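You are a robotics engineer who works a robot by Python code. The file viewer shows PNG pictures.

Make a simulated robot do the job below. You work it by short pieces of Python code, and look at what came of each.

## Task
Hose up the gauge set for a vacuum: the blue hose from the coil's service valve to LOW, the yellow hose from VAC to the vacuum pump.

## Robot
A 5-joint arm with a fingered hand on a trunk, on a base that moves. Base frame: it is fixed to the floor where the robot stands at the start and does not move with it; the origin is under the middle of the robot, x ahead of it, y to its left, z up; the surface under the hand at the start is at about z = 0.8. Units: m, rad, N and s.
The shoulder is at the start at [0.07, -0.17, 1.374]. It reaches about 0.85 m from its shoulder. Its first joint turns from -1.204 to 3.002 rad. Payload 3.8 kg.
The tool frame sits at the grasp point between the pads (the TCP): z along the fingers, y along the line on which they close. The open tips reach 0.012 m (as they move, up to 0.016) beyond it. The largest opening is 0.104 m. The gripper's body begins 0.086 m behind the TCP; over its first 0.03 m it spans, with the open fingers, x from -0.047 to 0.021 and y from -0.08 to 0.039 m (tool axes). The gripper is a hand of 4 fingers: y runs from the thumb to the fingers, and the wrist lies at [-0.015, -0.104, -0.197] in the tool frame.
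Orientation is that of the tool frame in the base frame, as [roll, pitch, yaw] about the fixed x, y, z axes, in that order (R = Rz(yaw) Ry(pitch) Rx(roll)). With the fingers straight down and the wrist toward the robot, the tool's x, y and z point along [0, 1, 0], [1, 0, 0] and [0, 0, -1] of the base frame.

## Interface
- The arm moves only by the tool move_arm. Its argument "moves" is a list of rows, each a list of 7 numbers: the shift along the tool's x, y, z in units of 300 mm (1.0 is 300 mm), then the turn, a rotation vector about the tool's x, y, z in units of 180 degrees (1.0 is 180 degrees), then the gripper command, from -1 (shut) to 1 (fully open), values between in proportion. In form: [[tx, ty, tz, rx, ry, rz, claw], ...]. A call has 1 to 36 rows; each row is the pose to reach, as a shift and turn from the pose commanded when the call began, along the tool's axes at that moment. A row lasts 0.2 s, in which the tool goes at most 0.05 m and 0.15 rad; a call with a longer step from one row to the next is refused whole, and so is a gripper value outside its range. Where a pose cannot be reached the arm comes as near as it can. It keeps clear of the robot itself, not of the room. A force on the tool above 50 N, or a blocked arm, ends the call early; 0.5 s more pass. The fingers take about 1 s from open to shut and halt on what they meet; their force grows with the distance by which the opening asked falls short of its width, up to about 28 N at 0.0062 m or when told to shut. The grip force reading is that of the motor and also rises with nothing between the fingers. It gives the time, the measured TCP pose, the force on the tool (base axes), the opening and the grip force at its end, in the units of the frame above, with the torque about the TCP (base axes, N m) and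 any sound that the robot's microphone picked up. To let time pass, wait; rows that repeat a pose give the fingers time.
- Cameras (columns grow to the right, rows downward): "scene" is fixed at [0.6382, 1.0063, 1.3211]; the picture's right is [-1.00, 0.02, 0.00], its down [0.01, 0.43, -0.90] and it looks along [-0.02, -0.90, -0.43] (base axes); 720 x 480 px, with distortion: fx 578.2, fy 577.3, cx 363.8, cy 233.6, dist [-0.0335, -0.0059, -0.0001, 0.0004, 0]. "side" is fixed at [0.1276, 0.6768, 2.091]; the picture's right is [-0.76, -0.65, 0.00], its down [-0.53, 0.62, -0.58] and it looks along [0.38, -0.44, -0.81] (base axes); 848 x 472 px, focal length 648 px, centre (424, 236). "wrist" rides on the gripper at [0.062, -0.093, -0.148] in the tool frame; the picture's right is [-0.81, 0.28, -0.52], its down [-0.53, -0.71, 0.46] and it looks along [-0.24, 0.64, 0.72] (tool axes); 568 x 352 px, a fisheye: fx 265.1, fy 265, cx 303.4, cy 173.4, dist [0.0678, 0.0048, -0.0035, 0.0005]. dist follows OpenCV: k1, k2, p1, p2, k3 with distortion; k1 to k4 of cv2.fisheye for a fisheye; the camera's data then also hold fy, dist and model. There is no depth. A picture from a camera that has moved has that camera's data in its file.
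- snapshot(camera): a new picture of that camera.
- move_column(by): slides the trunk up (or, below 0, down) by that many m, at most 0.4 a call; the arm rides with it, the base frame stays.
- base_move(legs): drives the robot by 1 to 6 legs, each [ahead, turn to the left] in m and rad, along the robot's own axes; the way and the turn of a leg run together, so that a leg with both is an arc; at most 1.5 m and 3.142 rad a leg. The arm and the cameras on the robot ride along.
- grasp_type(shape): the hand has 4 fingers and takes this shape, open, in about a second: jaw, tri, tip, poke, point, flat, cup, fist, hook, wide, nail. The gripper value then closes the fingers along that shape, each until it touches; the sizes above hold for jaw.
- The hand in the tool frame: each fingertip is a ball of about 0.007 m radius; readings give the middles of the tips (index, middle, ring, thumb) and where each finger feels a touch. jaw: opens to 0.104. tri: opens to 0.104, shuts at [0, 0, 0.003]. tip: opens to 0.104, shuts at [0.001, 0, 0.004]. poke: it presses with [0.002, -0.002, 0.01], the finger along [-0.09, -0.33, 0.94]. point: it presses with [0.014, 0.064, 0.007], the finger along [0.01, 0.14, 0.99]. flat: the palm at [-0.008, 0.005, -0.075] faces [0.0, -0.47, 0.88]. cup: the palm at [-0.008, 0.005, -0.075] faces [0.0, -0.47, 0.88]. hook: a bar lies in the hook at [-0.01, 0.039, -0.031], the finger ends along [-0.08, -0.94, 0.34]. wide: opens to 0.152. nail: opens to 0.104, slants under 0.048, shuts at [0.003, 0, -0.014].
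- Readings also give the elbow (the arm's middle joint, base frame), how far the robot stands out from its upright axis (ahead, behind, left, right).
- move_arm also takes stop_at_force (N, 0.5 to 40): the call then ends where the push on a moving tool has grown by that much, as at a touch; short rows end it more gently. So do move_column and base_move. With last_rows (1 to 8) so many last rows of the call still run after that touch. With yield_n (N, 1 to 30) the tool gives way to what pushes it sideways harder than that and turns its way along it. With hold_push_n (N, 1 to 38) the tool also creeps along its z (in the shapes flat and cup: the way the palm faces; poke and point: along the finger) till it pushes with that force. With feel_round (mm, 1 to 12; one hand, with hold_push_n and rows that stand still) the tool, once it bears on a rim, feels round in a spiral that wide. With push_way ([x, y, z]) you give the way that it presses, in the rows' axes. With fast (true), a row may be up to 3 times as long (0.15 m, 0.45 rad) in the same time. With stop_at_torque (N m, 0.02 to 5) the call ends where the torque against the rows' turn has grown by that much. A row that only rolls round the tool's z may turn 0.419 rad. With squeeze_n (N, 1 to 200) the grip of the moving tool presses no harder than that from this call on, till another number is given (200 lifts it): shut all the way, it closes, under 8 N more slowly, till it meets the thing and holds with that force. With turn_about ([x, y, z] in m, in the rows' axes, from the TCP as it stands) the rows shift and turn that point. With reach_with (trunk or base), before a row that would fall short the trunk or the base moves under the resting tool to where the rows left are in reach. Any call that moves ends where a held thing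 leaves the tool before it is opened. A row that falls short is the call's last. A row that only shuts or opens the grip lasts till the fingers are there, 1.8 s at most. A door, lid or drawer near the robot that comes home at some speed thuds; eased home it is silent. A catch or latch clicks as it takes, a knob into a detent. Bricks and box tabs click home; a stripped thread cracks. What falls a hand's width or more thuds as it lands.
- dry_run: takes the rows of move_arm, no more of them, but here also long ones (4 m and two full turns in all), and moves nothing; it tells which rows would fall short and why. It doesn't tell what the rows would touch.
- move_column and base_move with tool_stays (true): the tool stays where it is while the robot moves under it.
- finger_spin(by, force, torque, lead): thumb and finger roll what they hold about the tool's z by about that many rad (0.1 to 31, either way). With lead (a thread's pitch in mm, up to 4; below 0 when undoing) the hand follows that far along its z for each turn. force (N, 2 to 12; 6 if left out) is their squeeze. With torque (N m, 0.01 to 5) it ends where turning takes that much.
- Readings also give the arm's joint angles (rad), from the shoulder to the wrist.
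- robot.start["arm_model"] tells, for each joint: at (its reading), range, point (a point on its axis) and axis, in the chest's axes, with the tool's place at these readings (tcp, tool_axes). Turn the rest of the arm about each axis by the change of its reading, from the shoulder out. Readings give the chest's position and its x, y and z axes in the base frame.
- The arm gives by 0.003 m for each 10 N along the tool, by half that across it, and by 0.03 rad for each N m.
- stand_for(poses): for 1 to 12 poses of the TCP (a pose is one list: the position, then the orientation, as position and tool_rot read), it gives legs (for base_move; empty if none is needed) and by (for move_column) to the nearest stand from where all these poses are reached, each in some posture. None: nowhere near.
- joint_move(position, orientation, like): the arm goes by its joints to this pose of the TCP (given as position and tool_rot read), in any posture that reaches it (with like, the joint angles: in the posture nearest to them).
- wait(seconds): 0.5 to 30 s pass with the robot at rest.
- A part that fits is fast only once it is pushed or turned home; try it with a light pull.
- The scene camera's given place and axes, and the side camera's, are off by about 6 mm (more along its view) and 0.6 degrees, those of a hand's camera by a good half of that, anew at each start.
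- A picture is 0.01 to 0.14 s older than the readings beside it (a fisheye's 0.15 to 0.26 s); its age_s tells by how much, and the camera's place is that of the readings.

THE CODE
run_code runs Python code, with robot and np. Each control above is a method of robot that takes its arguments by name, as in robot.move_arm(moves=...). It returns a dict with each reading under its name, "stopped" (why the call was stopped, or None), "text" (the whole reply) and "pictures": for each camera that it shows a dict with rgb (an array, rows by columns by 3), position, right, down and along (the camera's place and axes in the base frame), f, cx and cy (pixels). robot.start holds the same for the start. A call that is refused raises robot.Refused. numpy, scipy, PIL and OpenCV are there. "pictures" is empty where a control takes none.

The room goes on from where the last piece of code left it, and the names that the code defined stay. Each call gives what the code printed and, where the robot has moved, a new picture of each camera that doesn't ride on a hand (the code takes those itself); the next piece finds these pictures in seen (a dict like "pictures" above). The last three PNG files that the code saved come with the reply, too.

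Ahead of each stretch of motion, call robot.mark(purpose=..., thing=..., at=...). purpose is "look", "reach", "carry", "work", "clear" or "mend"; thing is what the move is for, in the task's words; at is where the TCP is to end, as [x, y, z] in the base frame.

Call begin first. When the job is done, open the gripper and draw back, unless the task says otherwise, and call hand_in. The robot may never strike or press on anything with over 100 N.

Request:
begin()

```text
The code runs in /workdir/runs/start0.
t: 0.0
position: [0.483, -0.3653, 1.0284]
tool_rot: [3.14, 0.0, 1.571]
force: [-0.1, -0.1, 0.4]
moment: [-0.03, 0.01, 0.06]
gripper_width: 0.1034
gripper_force: 0.0
shape: jaw
fingertips: [[0.0061, 0.058, 0.0031], [-0.011, 0.0589, 0.004], [-0.0274, 0.0584, 0.0004], [0.0003, -0.0588, 0.0023]]
joint angles: [-0.925, 2.208, 0.0, 1.946, 0.0, -0.375, 2.208]
elbow: [0.2518, -0.446, 1.4693]
trunk travel left (down, up): [-0.827, 0.113]
robot x, y, heading: [-0.0005, -0.001, 0.004]
stands out: [0.559, 0.272, 0.309, 0.519]
chest position: [0.0006, 0.0001, 1.3737]
chest axes: [[1.0, 0.0, -0.0001], [0.0, 1.0, 0.0003], [0.0001, -0.0003, 1.0]]
at 0 s; pictures: scene, side
```

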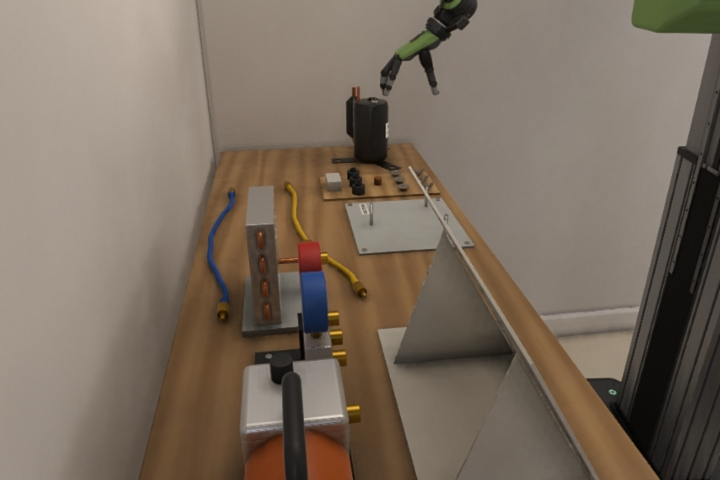

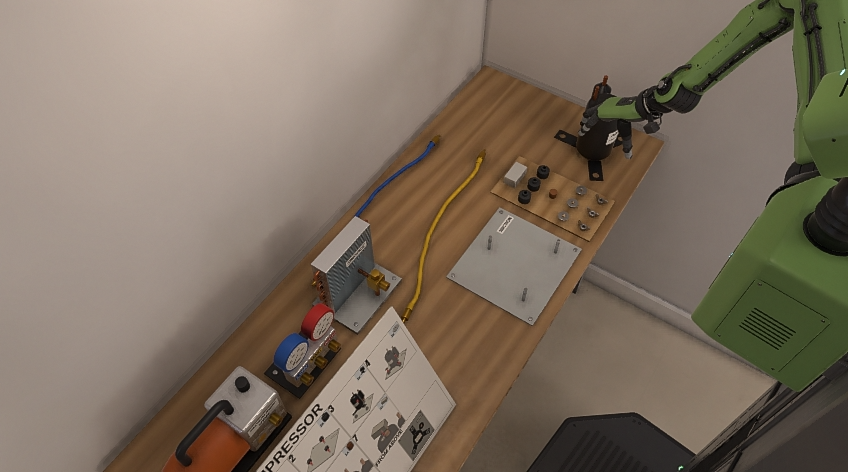

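```python
import numpy as np, cv2
from PIL import Image
s=robot.start
for k,v in s.items():
    if k not in('pictures',): print(k, v)
for k,v in s['pictures'].items():
    print(k,{a:(b if a!='rgb' else b.shape) for a,b in v.items()})
```

```text
stopped None
text t: 0.0
position: [0.483, -0.3653, 1.0284]
tool_rot: [3.14, 0.0, 1.571]
force: [-0.1, -0.1, 0.4]
moment: [-0.03, 0.01, 0.06]
gripper_width: 0.1034
gripper_force: 0.0
shape: jaw
fingertips: [[0.0061, 0.058, 0.0031], [-0.011, 0.0589, 0.004], [-0.0274, 0.0584, 0.0004], [0.0003, -0.0588, 0.0023]]
joint angles: [-0.925, 2.208, 0.0, 1.946, 0.0, -0.375, 2.208]
elbow: [0.2518, -0.446, 1.4693]
trunk travel left (down, up): [-0.827, 0.113]
robot x, y, heading: [-0.0005, -0.001, 0.004]
stands out: [0.559, 0.272, 0.309, 0.519]
chest position: [0.0006, 0.0001, 1.3737]
chest axes: [[1.0, 0.0, -0.0001], [0.0, 1.0, 0.0003], [0.0001, -0.0003, 1.0]]
t 0.0
position [0.483, -0.3653, 1.0284]
tool_rot [3.14, 0.0, 1.571]
force [-0.1, -0.1, 0.4]
moment [-0.03, 0.01, 0.06]
gripper_width 0.1034
gripper_force 0.0
shape jaw
fingertips [[0.0061, 0.058, 0.0031], [-0.011, 0.0589, 0.004], [-0.0274, 0.0584, 0.0004], [0.0003, -0.0588, 0.0023]]
joint angles [-0.925, 2.208, 0.0, 1.946, 0.0, -0.375, 2.208]
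elbow [0.2518, -0.446, 1.4693]
trunk travel left (down, up) [-0.827, 0.113]
robot x, y, heading [-0.0005, -0.001, 0.004]
stands out [0.559, 0.272, 0.309, 0.519]
chest position [0.0006, 0.0001, 1.3737]
chest axes [[1.0, 0.0, -0.0001], [0.0, 1.0, 0.0003], [0.0001, -0.0003, 1.0]]
arm_model {'at': [-0.92502, 2.20784, 0.0, 1.94604, 0.0, -0.37525, 2.20802], 'range': [[-1.15192, 2.96706], [-0.40143, 2.56563], [0.0, 0.0], [0.03491, 2.51327], [0.0, 0.0], [-2.00713, 2.00713], [-3.00197, 3.00197]], 'point': [[0.0699, -0.1001, 0.0001], [0.0699, -0.1692, 0.0001], [0.1183, -0.2511, 0.0366], [0.2491, -0.4421, 0.0981], [0.3037, -0.4376, 0.02], [0.3781, -0.3808, -0.1486], [0.4112, -0.3808, -0.1925]], 'axis': [[0.0, -1.0, 0.0003], [-0.6019, 0.0002, 0.7986], [0.0, 0.0, 0.0], [0.6419, 0.595, 0.4837], [0.0, 0.0, 0.0], [0.6419, 0.595, 0.4837], [0.6019, -0.0002, -0.7986]], 'slides': [False, False, False, False, False, False, False], 'tcp': [0.4825, -0.3659, -0.3458], 'tool_axes': [[0.0, 1.0, -0.0002], [1.0, 0.0, 0.0001], [0.0001, -0.0002, -1.0]]}
scene {'position': array([0.6382, 1.0063, 1.3211]), 'right': array([-0.9997,  0.0231,  0.    ]), 'down': array([ 0.0098,  0.4258, -0.9048]), 'along': array([-0.0209, -0.9045, -0.4259]), 'f': 578.2, 'cx': 363.8, 'cy': 233.6, 'fy': 577.3, 'dist': array([-0.0335, -0.0059, -0.0001,  0.0004,  0.    ]), 'model': 'radial', 'age_s': 0.113, 'rgb': (480, 720, 3)}
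wrist {'position': array([ 0.3895, -0.3052,  1.1771]), 'right': array([ 0.2754, -0.8097,  0.5184]), 'down': array([-0.7133, -0.5335, -0.4545]), 'along': array([ 0.6445, -0.2445, -0.7244]), 'f': 265.1, 'cx': 303.4, 'cy': 173.4, 'fy': 265.0, 'dist': array([ 0.0678,  0.0048, -0.0035,  0.0005]), 'model': 'fisheye', 'age_s': 0.23, 'rgb': (352, 568, 3)}
side {'position': array([0.1276, 0.6768, 2.091 ]), 'right': array([-0.7598, -0.6502,  0.    ]), 'down': array([-0.5283,  0.6174, -0.5828]), 'along': array([ 0.379 , -0.4428, -0.8126]), 'f': 648.4, 'cx': 424.0, 'cy': 236.0, 'age_s': 0.08, 'rgb': (472, 848, 3)}
at 0 s; pictures: none, as the robot has not moved
```

```python
P=s['pictures']
def up(img,box,k,name):
    x0,y0,x1,y1=box
    c=img[y0:y1,x0:x1]
    c=cv2.resize(c,None,fx=k,fy=k,interpolation=cv2.INTER_CUBIC)
    Image.fromarray(c).save(name)
up(P['scene']['rgb'],(190,160,430,480),4,'a.png')
up(P['side']['rgb'],(160,190,460,472),4,'b.png')
up(P['wrist']['rgb'],(0,0,568,352),2,'c.png')
```

```text
at 0 s; pictures: a.png, b.png, c.png
```

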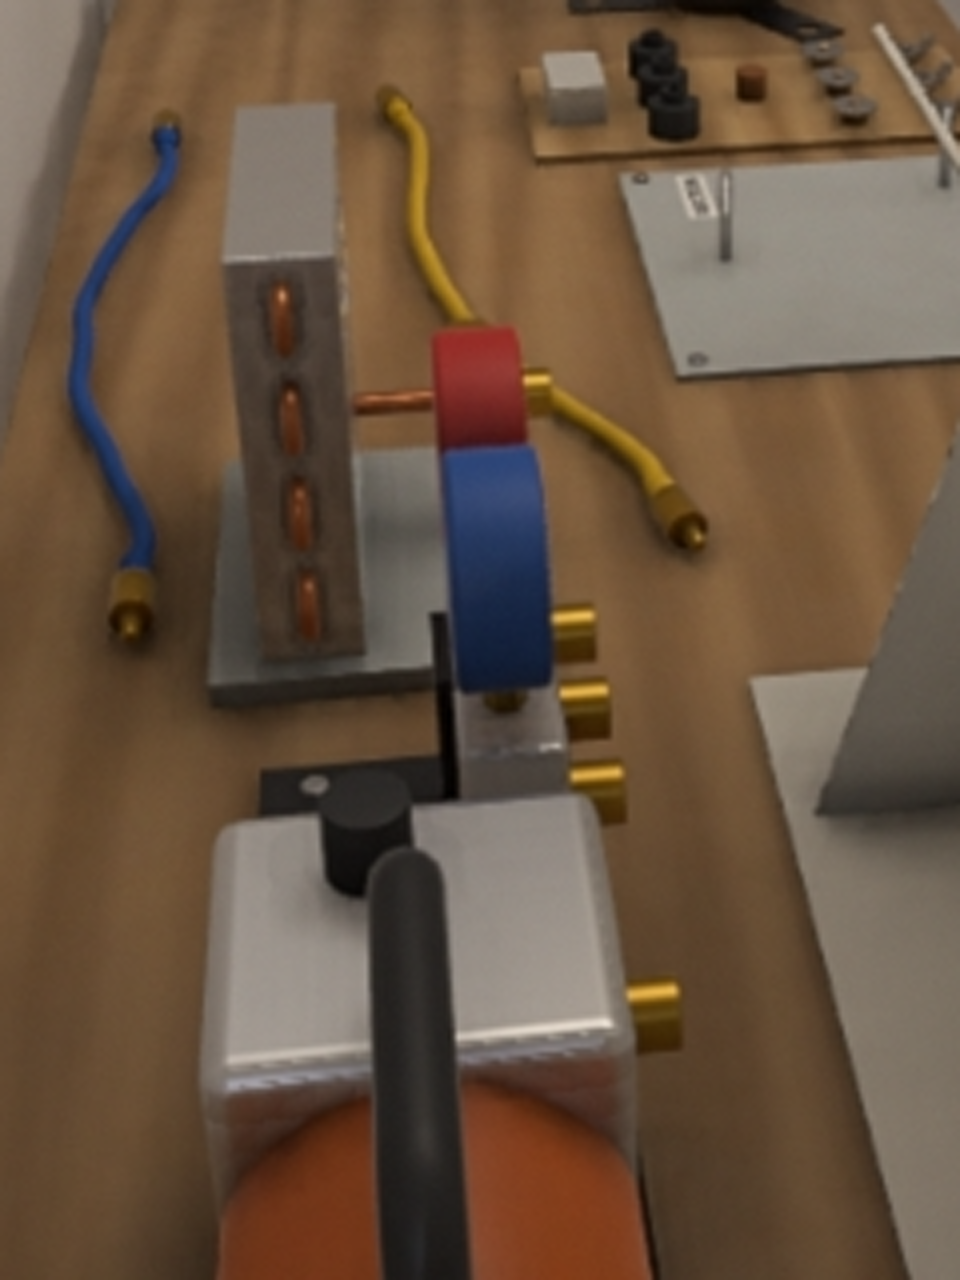

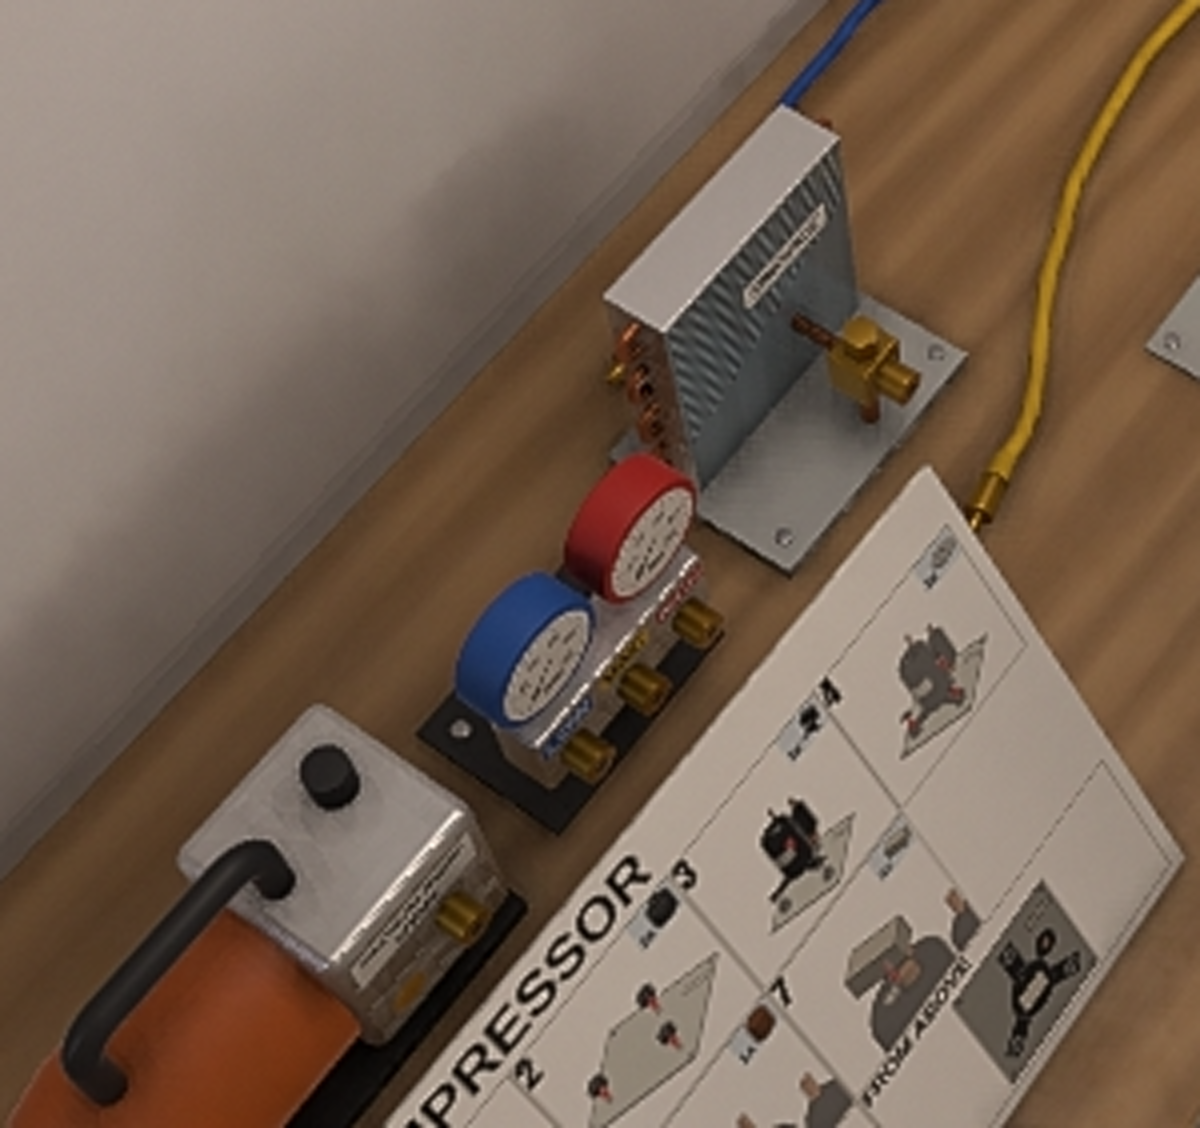

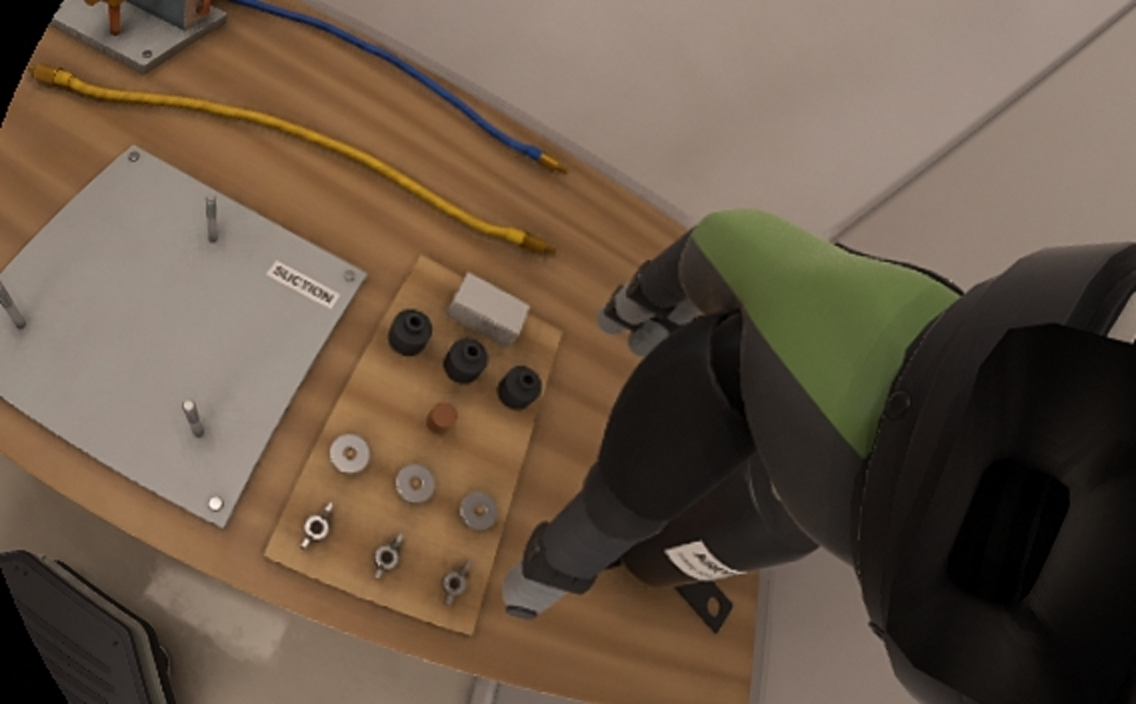

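```python
from scipy.spatial.transform import Rotation as Rot
from scipy.optimize import least_squares
def camR(c): return np.array([c['right'],c['down'],c['along']],float)
def ray(c,uv):
    uv=np.array(uv,float).reshape(1,1,2)
    K=np.array([[c['f'],0,c['cx']],[0,c.get('fy',c['f']),c['cy']],[0,0,1]])
    m=c.get('model')
    if m=='fisheye': n=cv2.fisheye.undistortPoints(uv,K,np.array(c['dist'],float)).ravel()
    elif m=='radial': n=cv2.undistortPoints(uv,K,np.array(c['dist'],float)).ravel()
    else: n=np.array([(uv[0,0,0]-c['cx'])/c['f'],(uv[0,0,1]-c['cy'])/c['f']])
    d=camR(c).T@np.array([n[0],n[1],1]); return np.array(c['position'],float),d/np.linalg.norm(d)
def proj(c,p):
    p=np.atleast_2d(np.array(p,float)); q=(p-np.array(c['position']))@camR(c).T
    fx=c['f'];fy=c.get('fy',fx);m=c.get('model')
    if m=='fisheye':
        r=np.hypot(q[:,0],q[:,1]);th=np.arctan2(r,q[:,2]);k=c['dist']
        td=th*(1+k[0]*th**2+k[1]*th**4+k[2]*th**6+k[3]*th**8)
        x=q[:,0]/r*td;y=q[:,1]/r*td
    else:
        x=q[:,0]/q[:,2];y=q[:,1]/q[:,2]
        if m=='radial':
            k1,k2,p1,p2,k3=c['dist'];r2=x*x+y*y;f=1+k1*r2+k2*r2**2+k3*r2**3
            x,y=x*f+2*p1*x*y+p2*(r2+2*x*x),y*f+p1*(r2+2*y*y)+2*p2*x*y
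    o=np.c_[fx*x+c['cx'],fy*y+c['cy']]
    return o[0] if len(o)==1 else o
def onz(c,uv,z):
    o,d=ray(c,uv);return o+d*(z-o[2])/d[2]
def onplane(c,uv,p,n):
    o,d=ray(c,uv);n=np.array(n,float);return o+d*((np.array(p)-o)@n)/(d@n)
def tri(*obs):
    A=np.zeros((3,3));b=np.zeros(3);rs=[]
    for c,uv in obs:
        o,d=ray(c,uv);M=np.eye(3)-np.outer(d,d);A+=M;b+=M@o;rs.append((o,M))
    p=np.linalg.solve(A,b);return p,[round(float(np.linalg.norm(M@(p-o))),4) for o,M in rs]
def crop(img,box,k,name,grid=10,pts=None):
    x0,y0,x1,y1=box
    c=cv2.resize(np.ascontiguousarray(img[y0:y1,x0:x1]),None,fx=k,fy=k,interpolation=cv2.INTER_CUBIC)
    if grid:
        for x in range((x0//grid+1)*grid,x1,grid):
            X=int((x-x0+.5)*k);cv2.line(c,(X,0),(X,8),(255,255,255),1);cv2.putText(c,str(x),(X-12,20),0,.35,(255,255,0),1)
        for y in range((y0//grid+1)*grid,y1,grid):
            Y=int((y-y0+.5)*k);cv2.line(c,(0,Y),(8,Y),(255,255,255),1);cv2.putText(c,str(y),(10,Y+4),0,.35,(255,255,0),1)
    if pts is not None:
        for u,v in np.atleast_2d(pts):
            cv2.circle(c,(int((u-x0+.5)*k),int((v-y0+.5)*k)),2,(0,255,0),-1)
    if name: Image.fromarray(c).save(name)
    return c
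np.set_printoptions(precision=4,suppress=True)
def avg(cam,n=8):
    r=[robot.snapshot(camera=cam)['pictures'][cam] for i in range(n)]
    c=dict(r[-1]);c['rgb']=np.mean([x['rgb'].astype(float) for x in r],0).round().astype(np.uint8);return c
S0=avg('scene');D0=avg('side');W0=avg('wrist')
print([(np.abs(a['rgb'].astype(int)-P[k]['rgb']).mean()) for a,k in((S0,'scene'),(D0,'side'),(W0,'wrist'))])
crop(S0['rgb'],(205,235,385,435),6,'a.png')
crop(D0['rgb'],(250,250,430,440),6,'b.png')
crop(D0['rgb'],(340,120,520,240),7,'c.png')
```

```text
[np.float64(0.6068344907407407), np.float64(0.607412922396333), np.float64(2.803101992637644)]
at 0 s; pictures: a.png, b.png, c.png
```

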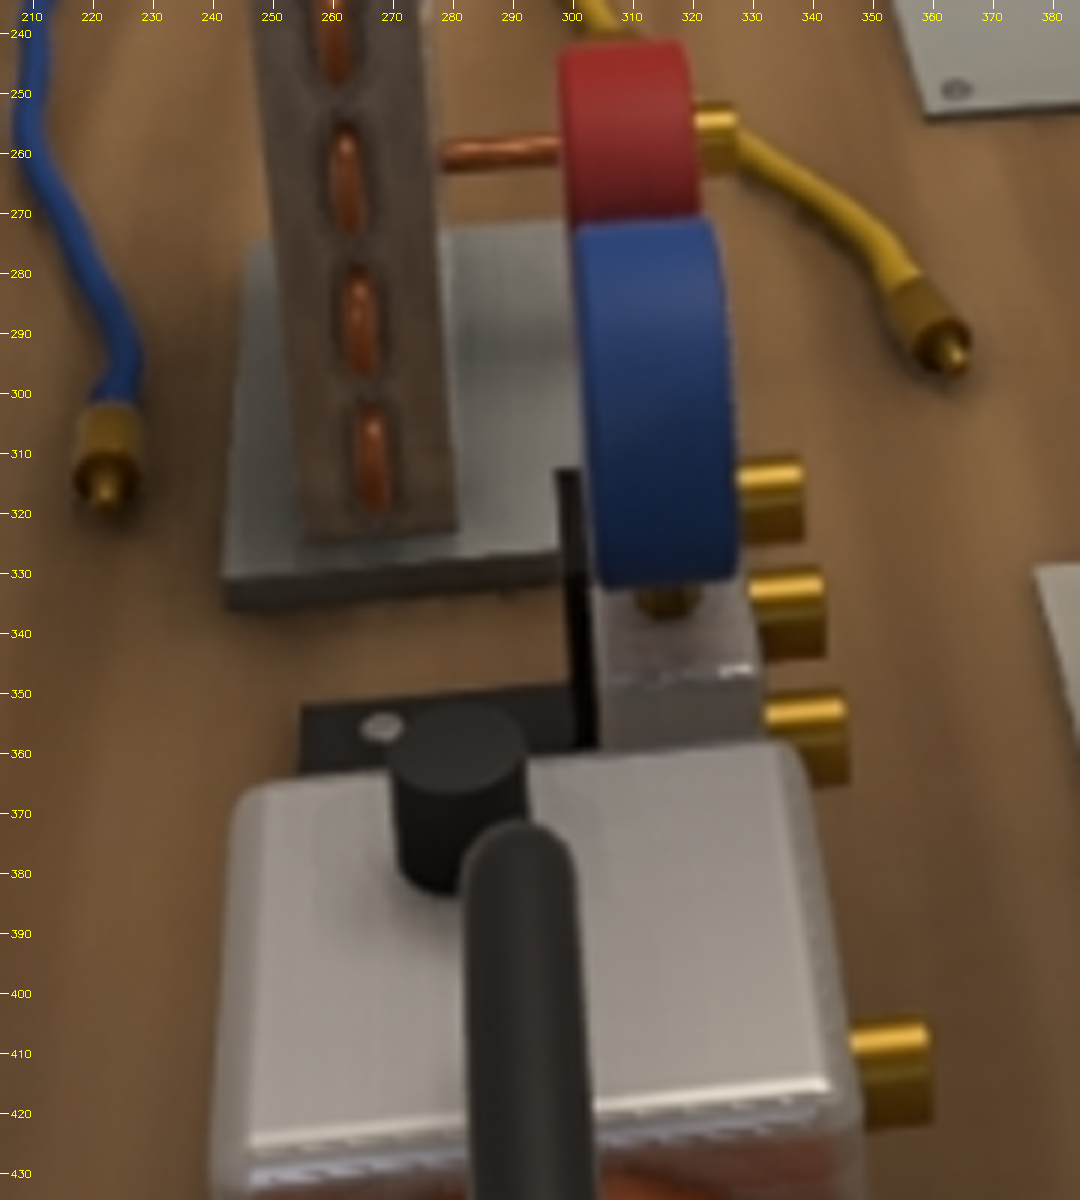

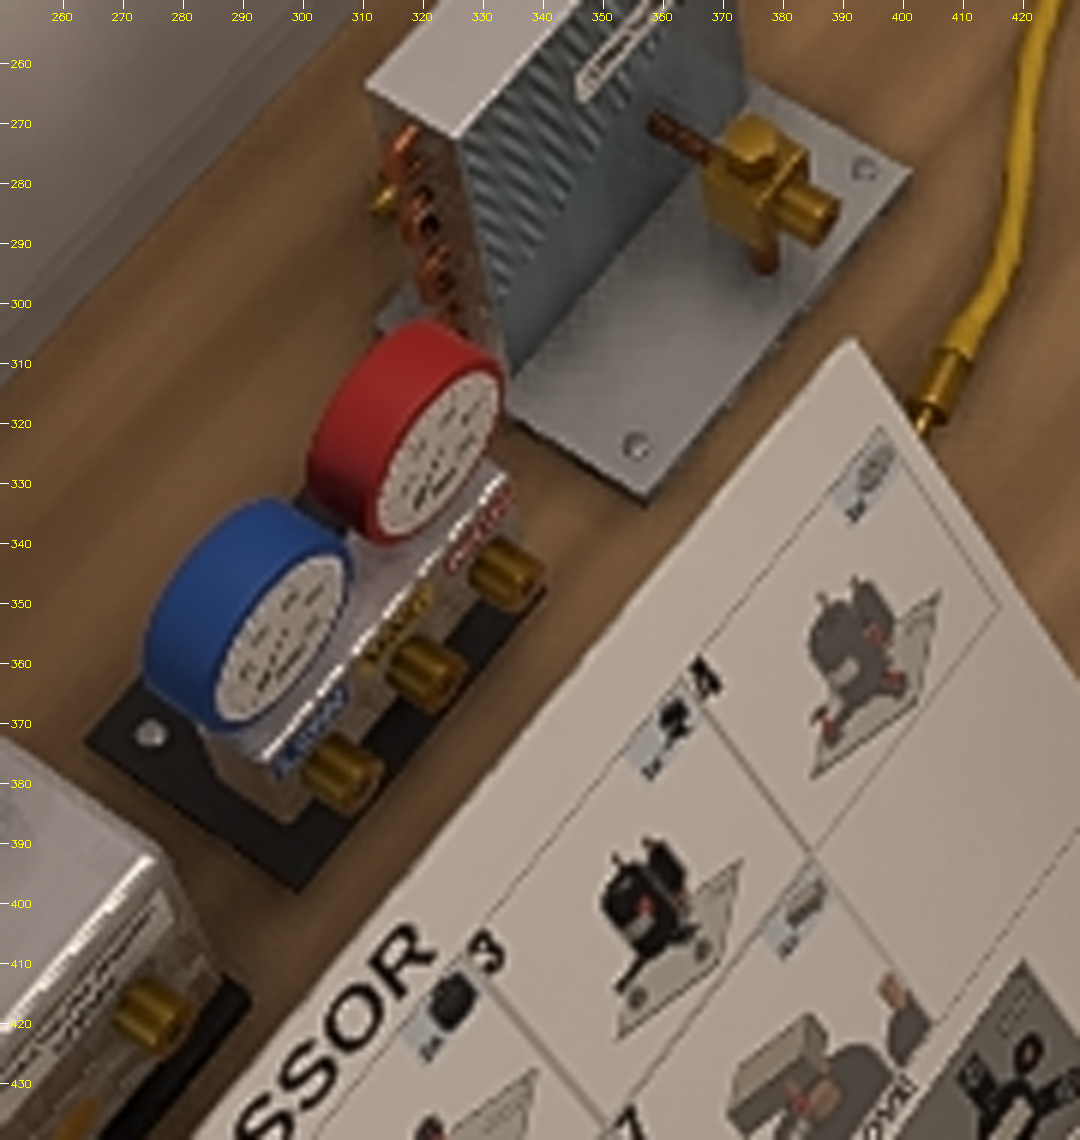

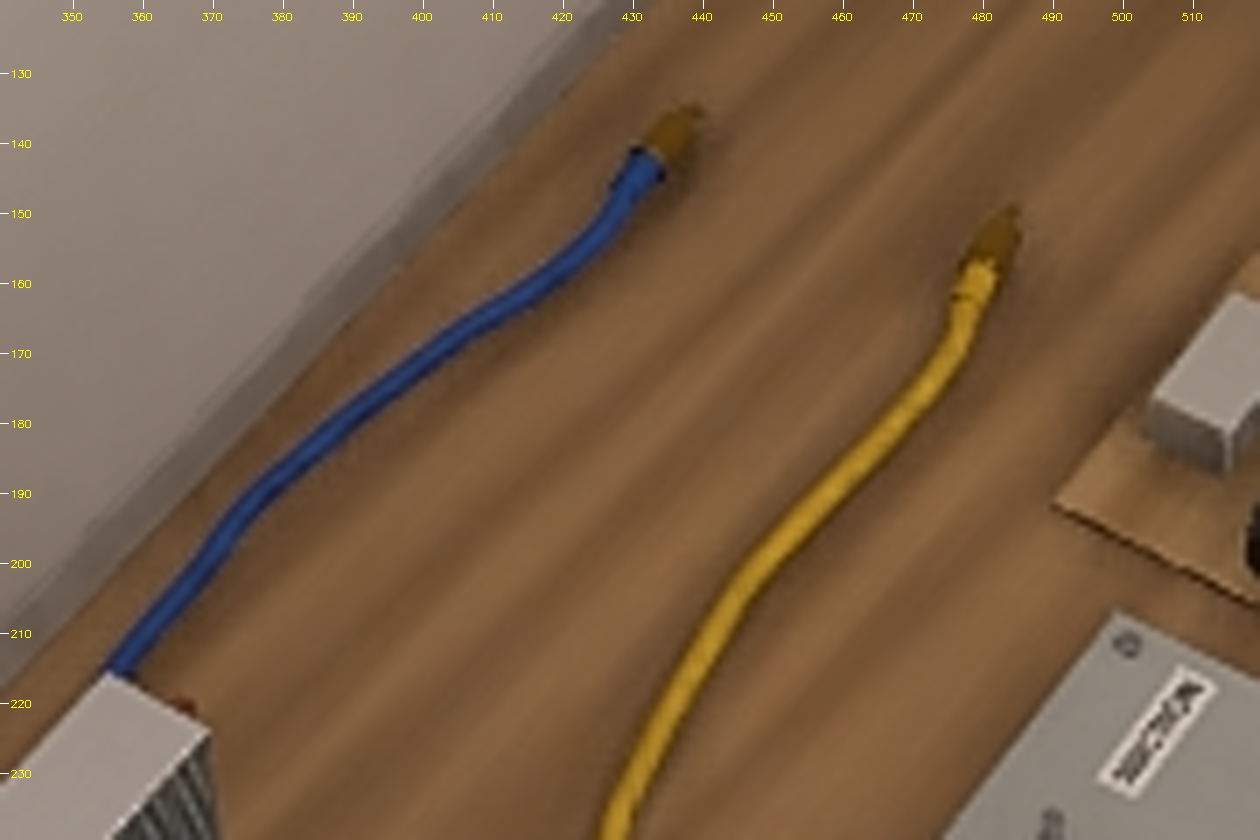

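```python
pairs={
'valve':((327.3,257.5),(386.5,286.8)),
'HIGH':((338.3,317.3),(337.3,347.3)),
'VAC':((342,336),(324.3,363.8)),
'LOW':((346,357.3),(310.3,380.3)),
'pump':((359.5,412.8),(278.3,421.3)),
'ytipN':((363.5,294),(402.8,322)),
'btipN':((222,317),(312.5,283.8)),
'coilplate':((241.5,330.5),(311.5,304)),
'plateNL':((358.7,253.5),(446.5,276.5)),
'coiltopA':((245.5,225),(310.5,263.3)),
'signtop1':((409,166.5),(391.3,305.5)),
'signbot':((409,166.5),(455.5,404.5)),
'ytipF':((286.5,182.5),(484.5,149)),
'btipF':((232,188),(439.5,135)),
}
for k,(a,b) in pairs.items(): print(k,*tri((S0,a),(D0,b)))
crop(S0['rgb'],(200,160,380,260),7,'a.png')
crop(S0['rgb'],(360,150,660,480),3,'b.png',20)
crop(W0['rgb'],(0,0,300,150),4,'c.png',20)
```

```text
valve [0.6725 0.1713 0.8817] [0.0068, 0.0068]
HIGH [0.6522 0.3424 0.8788] [0.0064, 0.0064]
VAC [0.6466 0.3851 0.8779] [0.0064, 0.0064]
LOW [0.642  0.428  0.8767] [0.0056, 0.0056]
pump [0.6274 0.5255 0.8766] [0.0052, 0.0052]
ytipN [0.6125 0.1883 0.8209] [0.0084, 0.0084]
btipN [0.8339 0.2513 0.8215] [0.0069, 0.0069]
coilplate [0.7972 0.2895 0.8221] [0.0073, 0.0073]
plateNL [0.6174 0.0311 0.8151] [0.0092, 0.0092]
coiltopA [0.7796 0.2763 0.9889] [0.0062, 0.0062]
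signtop1 [0.5551 0.2731 1.0706] [0.0067, 0.0067]
signbot [0.4587 0.3079 1.0502] [0.1097, 0.1097]
ytipF [ 0.7904 -0.3382  0.8248] [0.0084, 0.0084]
btipF [ 0.916  -0.2995  0.8255] [0.0098, 0.0098]
at 0 s; pictures: a.png, b.png, c.png
```

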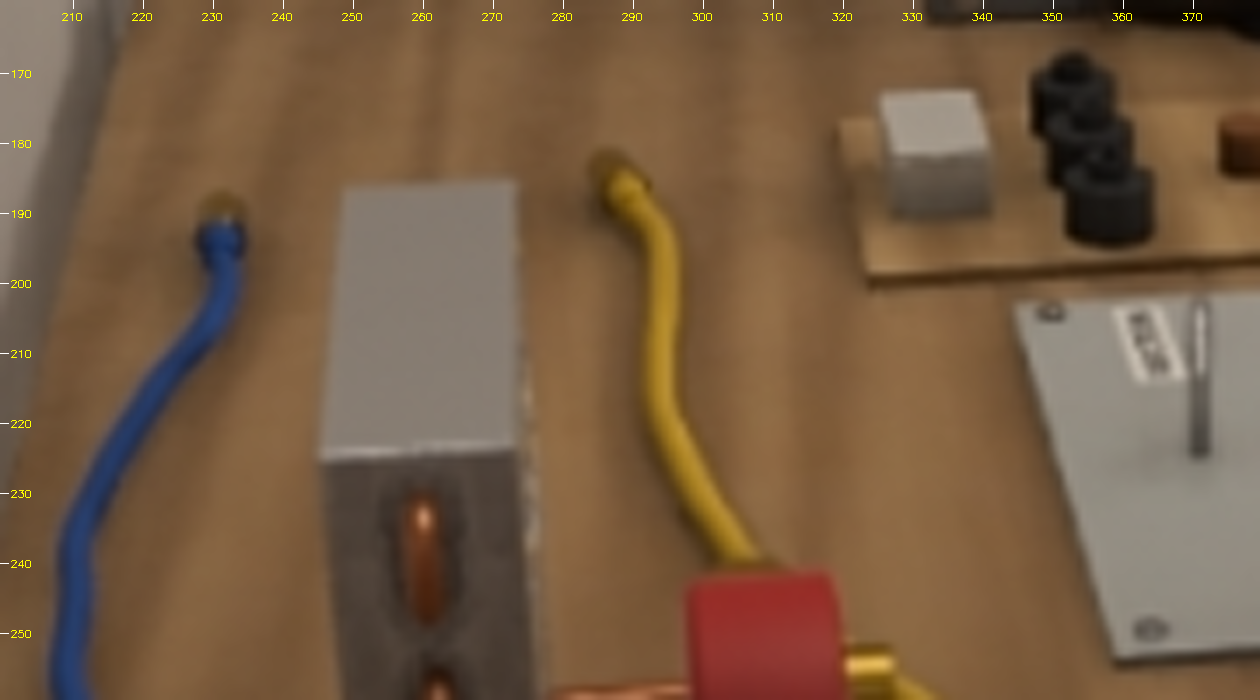

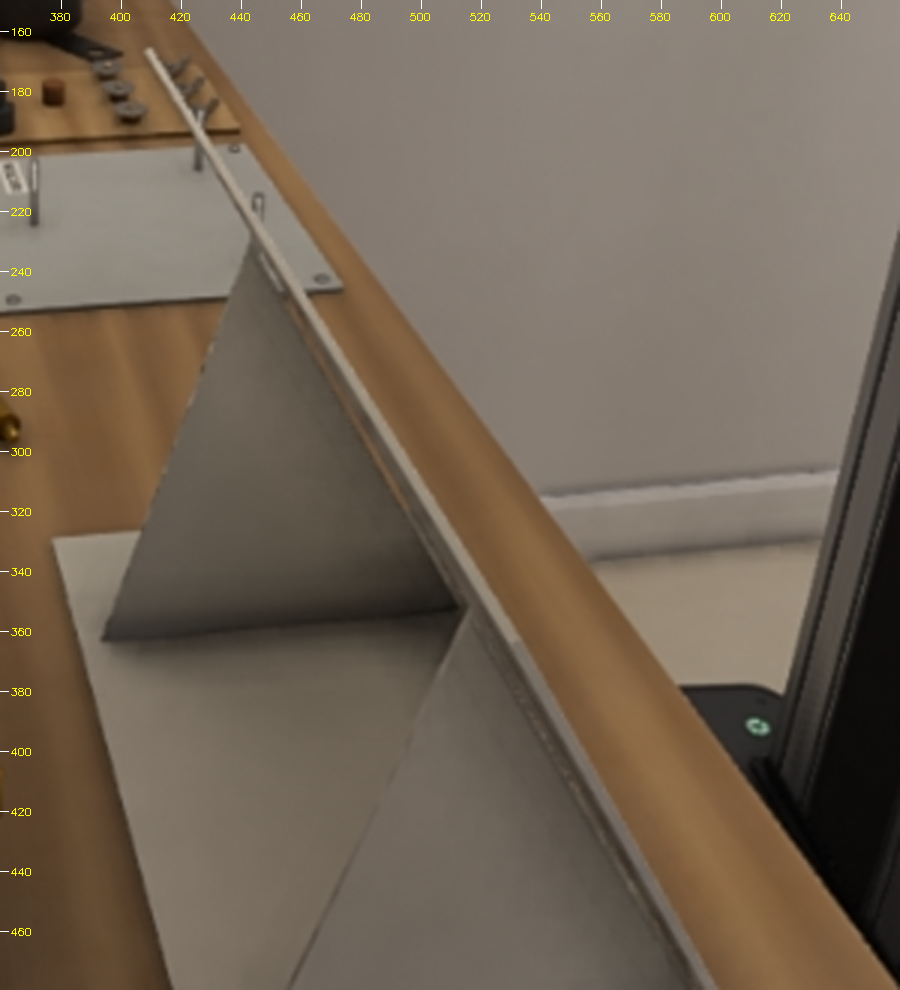

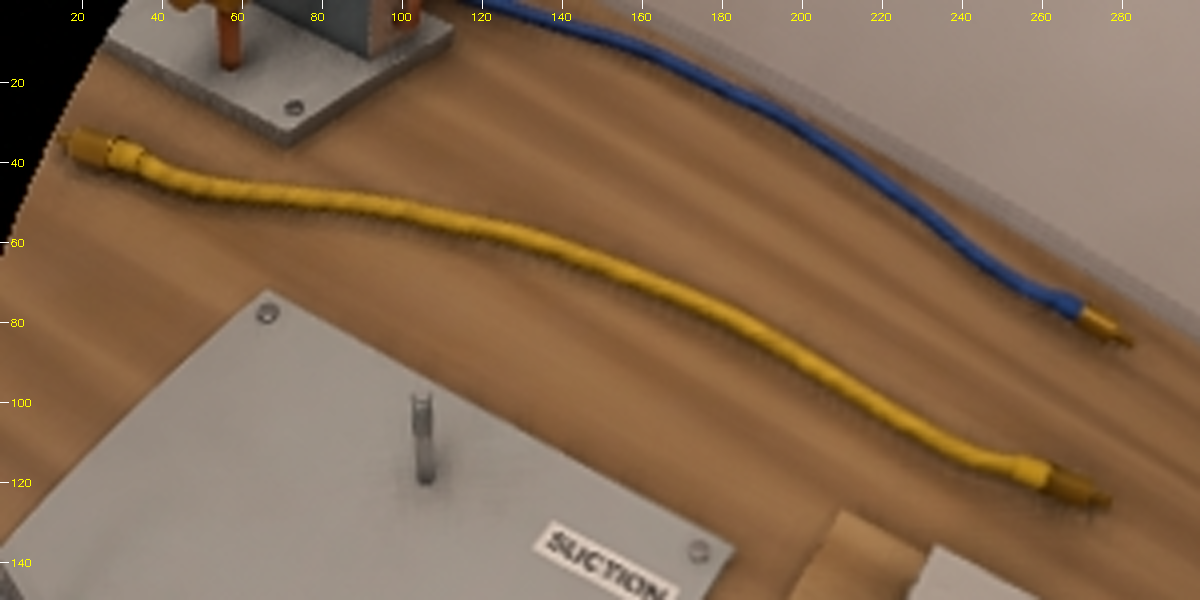

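```python
crop(S0['rgb'],(310,40,490,260),6,'a.png')
crop(D0['rgb'],(435,140,645,335),6,'b.png')
crop(W0['rgb'],(0,60,300,330),4,'c.png',20)
```

```text
at 0 s; pictures: a.png, b.png, c.png
```

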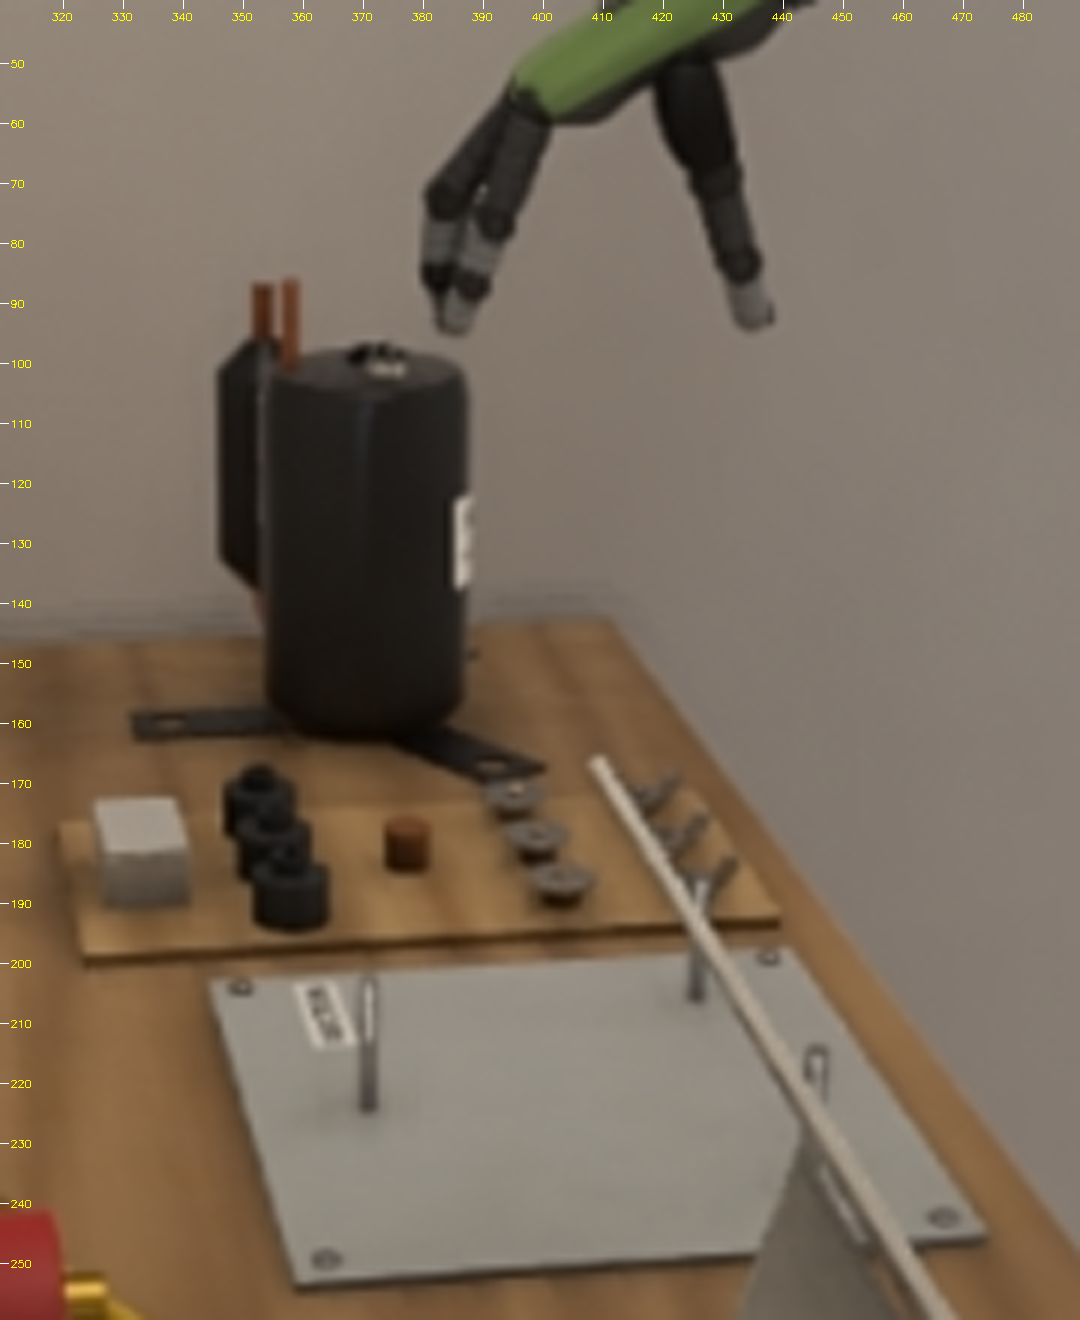

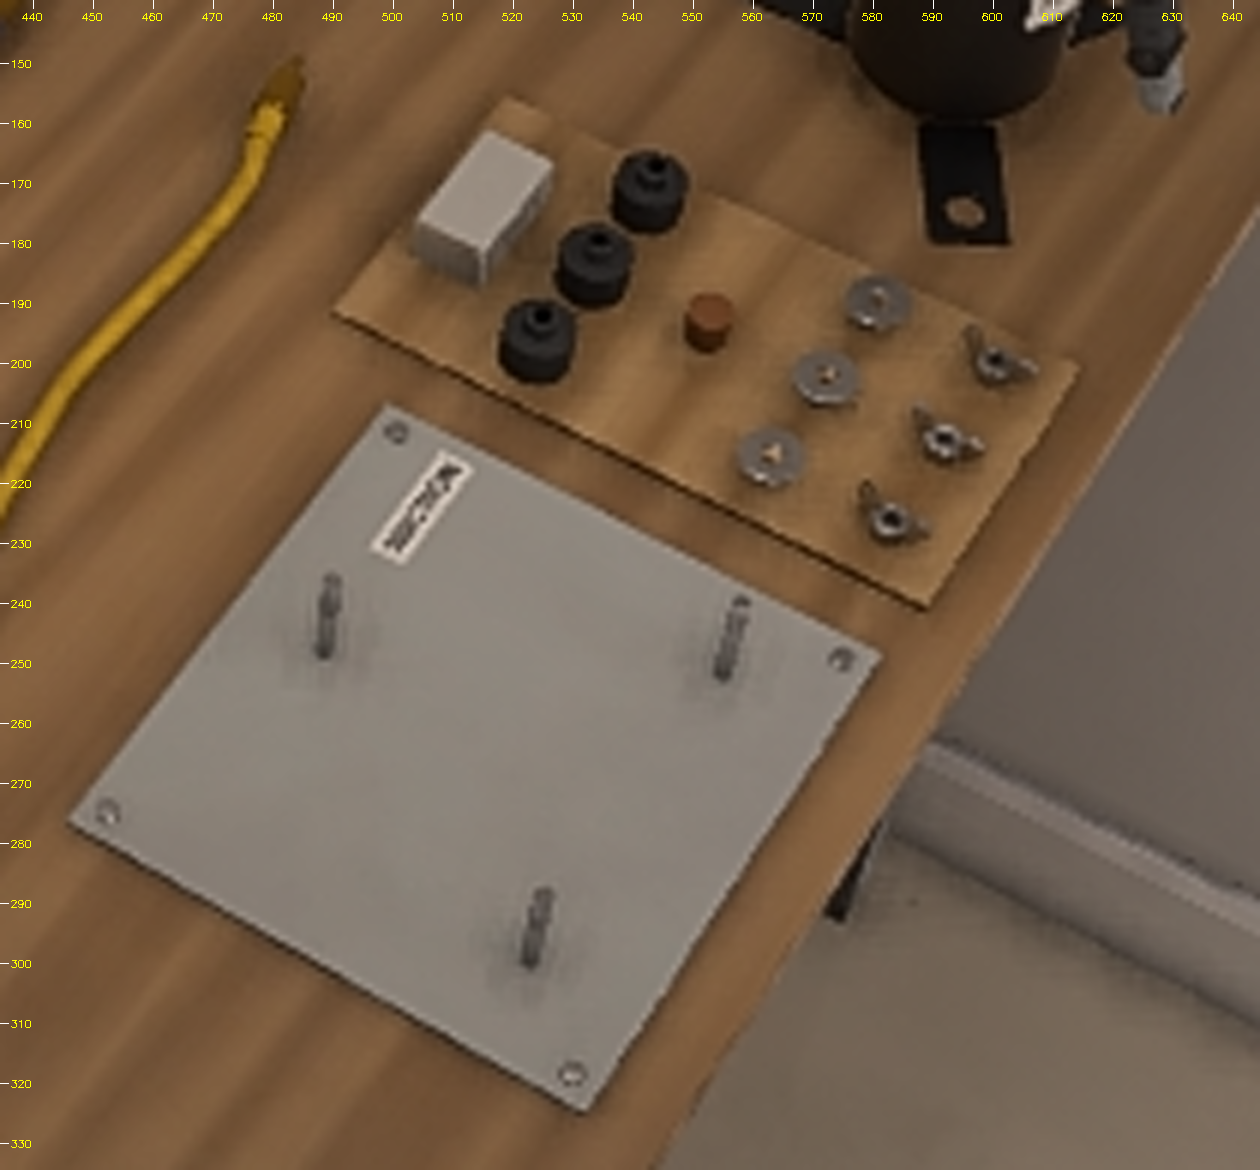

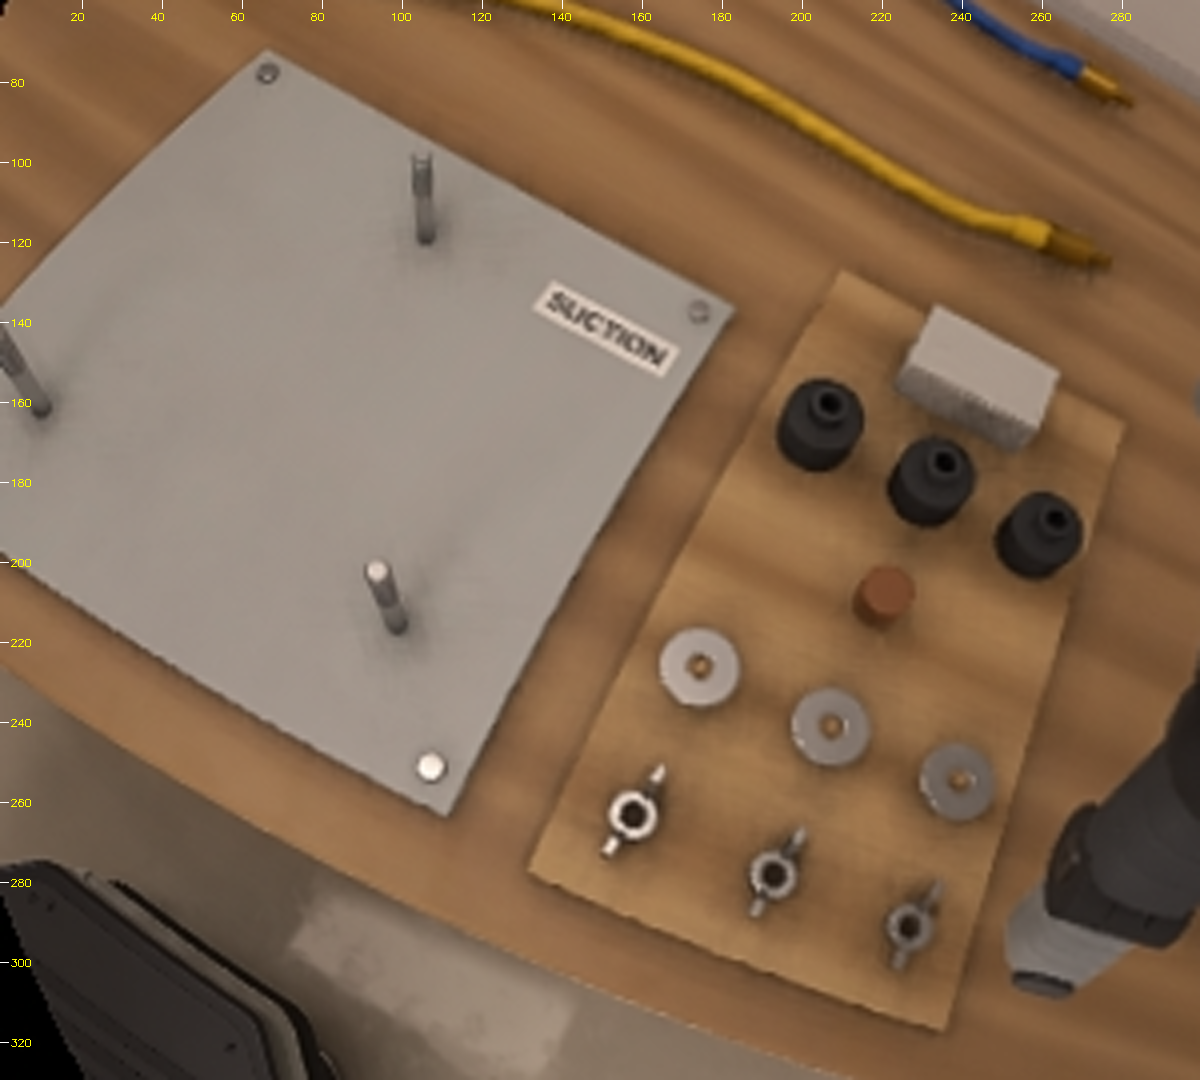

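```python
def cp(box,k): return lambda X,Y:(box[0]+X/k-.5,box[1]+Y/k-.5)
a=cp((310,40),6);b=cp((435,140),6);w=cp((0,60),4);w2=cp((0,0),4);a2=cp((205,235),6);b2=cp((250,250),6)
OBS={ # name: {cam: uv}
'A':dict(S=a(240,988),D=b(396,432),W0=w(699,311)),
'B':dict(S=a(768,958),D=b(841,659),W0=w(431,766)),
'C':dict(S=a(327,1259),D=b(108,813),W0=w(268,73)),
'Dd':dict(S=a(943,1217),D=b(572,1074)),
'bnl':dict(S=a(84,957),D=b(333,311),W0=w(840,269)),
'bnr':dict(S=a(779,915),D=b(928,605),W0=w(528,868)),
'bfl':dict(S=a(57,823),D=b(508,95),W0=w(1125,425)),
'bfr':dict(D=b(1080,366),W0=w(945,1030)),
'w1':dict(S=a(561,880),D=b(771,457),W0=w(699,667)),
'w2':dict(S=a(537,835),D=b(826,378),W0=w(831,727)),
'w3':dict(S=a(514,794),D=b(878,302),W0=w(957,781)),
'cap':dict(S=a(407,828),D=b(710,312),W0=w(887,590)),
'foot':dict(S=a(492,766),D=b(965,211)),
'g1':dict(D=b(542,316),W0=w(828,403)),'g2':dict(D=b(599,239),W0=w(945,461)),'g3':dict(D=b(655,164),W0=w(1054,518)),
'n1':dict(D=b(891,519),W0=w(633,816)),'n2':dict(D=b(943,440),W0=w(774,875)),'n3':dict(D=b(996,361),W0=w(909,928)),
'cscrew':dict(D=b2(864,169),W0=w2(294,107)),
'gscrew':dict(S=a2(382,727),D=b2(151,734)),
'valve':dict(S=(327.3,257.5),D=(386.5,286.8)),
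'HIGH':dict(S=(338.3,317.3),D=(337.3,347.3)),
'VAC':dict(S=(342,336),D=(324.3,363.8)),
'LOW':dict(S=(346,357.3),D=(310.3,380.3)),
'pump':dict(S=(359.5,412.8),D=(278.3,421.3)),
'coiltopA':dict(S=(245.5,225),D=b2(366,85)),
'coiltopB':dict(S=(273.2,223),D=b2(457,136)),
'coiltopC':dict(S=(248.3,185.8),D=(355.3,215.3)),
'coiltopD':dict(S=(273.2,184.8),D=(369.3,223.5)),
'signtop1':dict(S=(409,166),D=(391.3,305.5)),
'btipN':dict(S=(222,317),D=(312.5,283.8)),
'thumb':dict(S=a(751,308),D=b(1161,92)),
'index':dict(S=a(455,316)),
}
def toolR(r): return Rot.from_euler('xyz',r['tool_rot']).as_matrix()
R0=toolR(s);p0=np.array(s['position'])
KNOWN={'thumb':(p0+R0@np.array(s['fingertips'][3]),.0015),'index':(p0+R0@np.array(s['fingertips'][0]),.0015)}
CAMS={'S':S0,'D':D0,'W0':W0}
def adj(c,d):
    c=dict(c);R=camR(c).T;R2=R@Rot.from_rotvec(d[3:6]).as_matrix()
    c['position']=np.array(c['position'])+R@d[:3];c['right'],c['down'],c['along']=R2.T;return c
SAMEZ=[['A','B','C','Dd'],['bnl','bnr','bfl','bfr'],['w1','w2','w3'],['HIGH','VAC','LOW'],['coiltopA','coiltopB','coiltopC','coiltopD']]
def BA():
    names=list(OBS);X0=[]
    for n in names:
        X0.append(KNOWN[n][0] if n in KNOWN else tri(*[(CAMS[c],uv) for c,uv in OBS[n].items()])[0])
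    x0=np.r_[np.zeros(18),np.ravel(X0)]
    def res(x,show=False):
        d={'S':x[:6],'D':x[6:12],'W':x[12:18]};cs={k:adj(c,d[k[0]]) for k,c in CAMS.items()}
        X=dict(zip(names,x[18:].reshape(-1,3)));r=[]
        for k,sc in(('S',1),('D',1),('W',.6)):
            r+=list(d[k][:3]/(np.array([.004,.004,.008])*sc))+list(d[k][3:]/(.007*sc))
        for n in names:
            for c,uv in OBS[n].items():
                e=proj(cs[c],X[n])-uv;r+=list(e/.4)
                if show and np.abs(e).max()>.8: print('  res',n,c,e)
            if n in KNOWN: r+=list((X[n]-KNOWN[n][0])/KNOWN[n][1])
        for g in SAMEZ:
            z=np.array([X[n][2] for n in g]);r+=list((z-z.mean())/.0004)
        return np.array(r)
    o=least_squares(res,x0,x_scale=.003,loss='soft_l1',f_scale=2);res(o.x,True);x=o.x
    return {'S':x[:6],'D':x[6:12],'W':x[12:18]},dict(zip(names,x[18:].reshape(-1,3)))
DEL,X=BA()
print(DEL)
for k,v in X.items(): print(k,v)
```

```text
res gscrew D [ -0.5932 -18.0078]
{'S': array([ 0.0015,  0.0016,  0.0013, -0.0127,  0.0082,  0.005 ]), 'D': array([ 0.0003, -0.0022,  0.0005, -0.002 , -0.0012,  0.0031]), 'W': array([ 0.0023,  0.0009, -0.0064, -0.0007,  0.0023, -0.0043])}
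A [ 0.6302 -0.2032  0.8056]
B [ 0.4262 -0.2266  0.8055]
C [0.6046 0.02   0.8056]
Dd [ 0.401  -0.0028  0.8055]
bnl [ 0.69   -0.2381  0.8053]
bnr [ 0.4149 -0.2708  0.8054]
bfl [ 0.7058 -0.3873  0.8053]
bfr [ 0.4314 -0.4186  0.8053]
w1 [ 0.5009 -0.2852  0.8163]
w2 [ 0.5064 -0.3351  0.8164]
w3 [ 0.5119 -0.3841  0.8164]
cap [ 0.5607 -0.3284  0.8228]
foot [ 0.5151 -0.4648  0.8012]
g1 [ 0.6092 -0.2723  0.8338]
g2 [ 0.6153 -0.3222  0.8344]
g3 [ 0.6197 -0.3708  0.8355]
n1 [ 0.4461 -0.2918  0.8139]
n2 [ 0.4522 -0.3415  0.8125]
n3 [ 0.457  -0.3904  0.8143]
cscrew [0.7008 0.1186 0.8136]
gscrew [0.7336 0.4404 0.8813]
valve [0.67   0.1714 0.8709]
HIGH [0.6505 0.3436 0.8697]
VAC [0.6452 0.3867 0.8696]
LOW [0.6405 0.4305 0.8695]
pump [0.6263 0.5283 0.8702]
coiltopA [0.7773 0.2764 0.9804]
coiltopB [0.7395 0.2708 0.9804]
coiltopC [0.795  0.127  0.9805]
coiltopD [0.7557 0.1237 0.9805]
signtop1 [0.5525 0.2736 1.0626]
btipN [0.8328 0.2511 0.8115]
thumb [ 0.4241 -0.3641  1.0258]
index [ 0.5415 -0.3591  1.025 ]
at 0 s; pictures: none, as the robot has not moved
```

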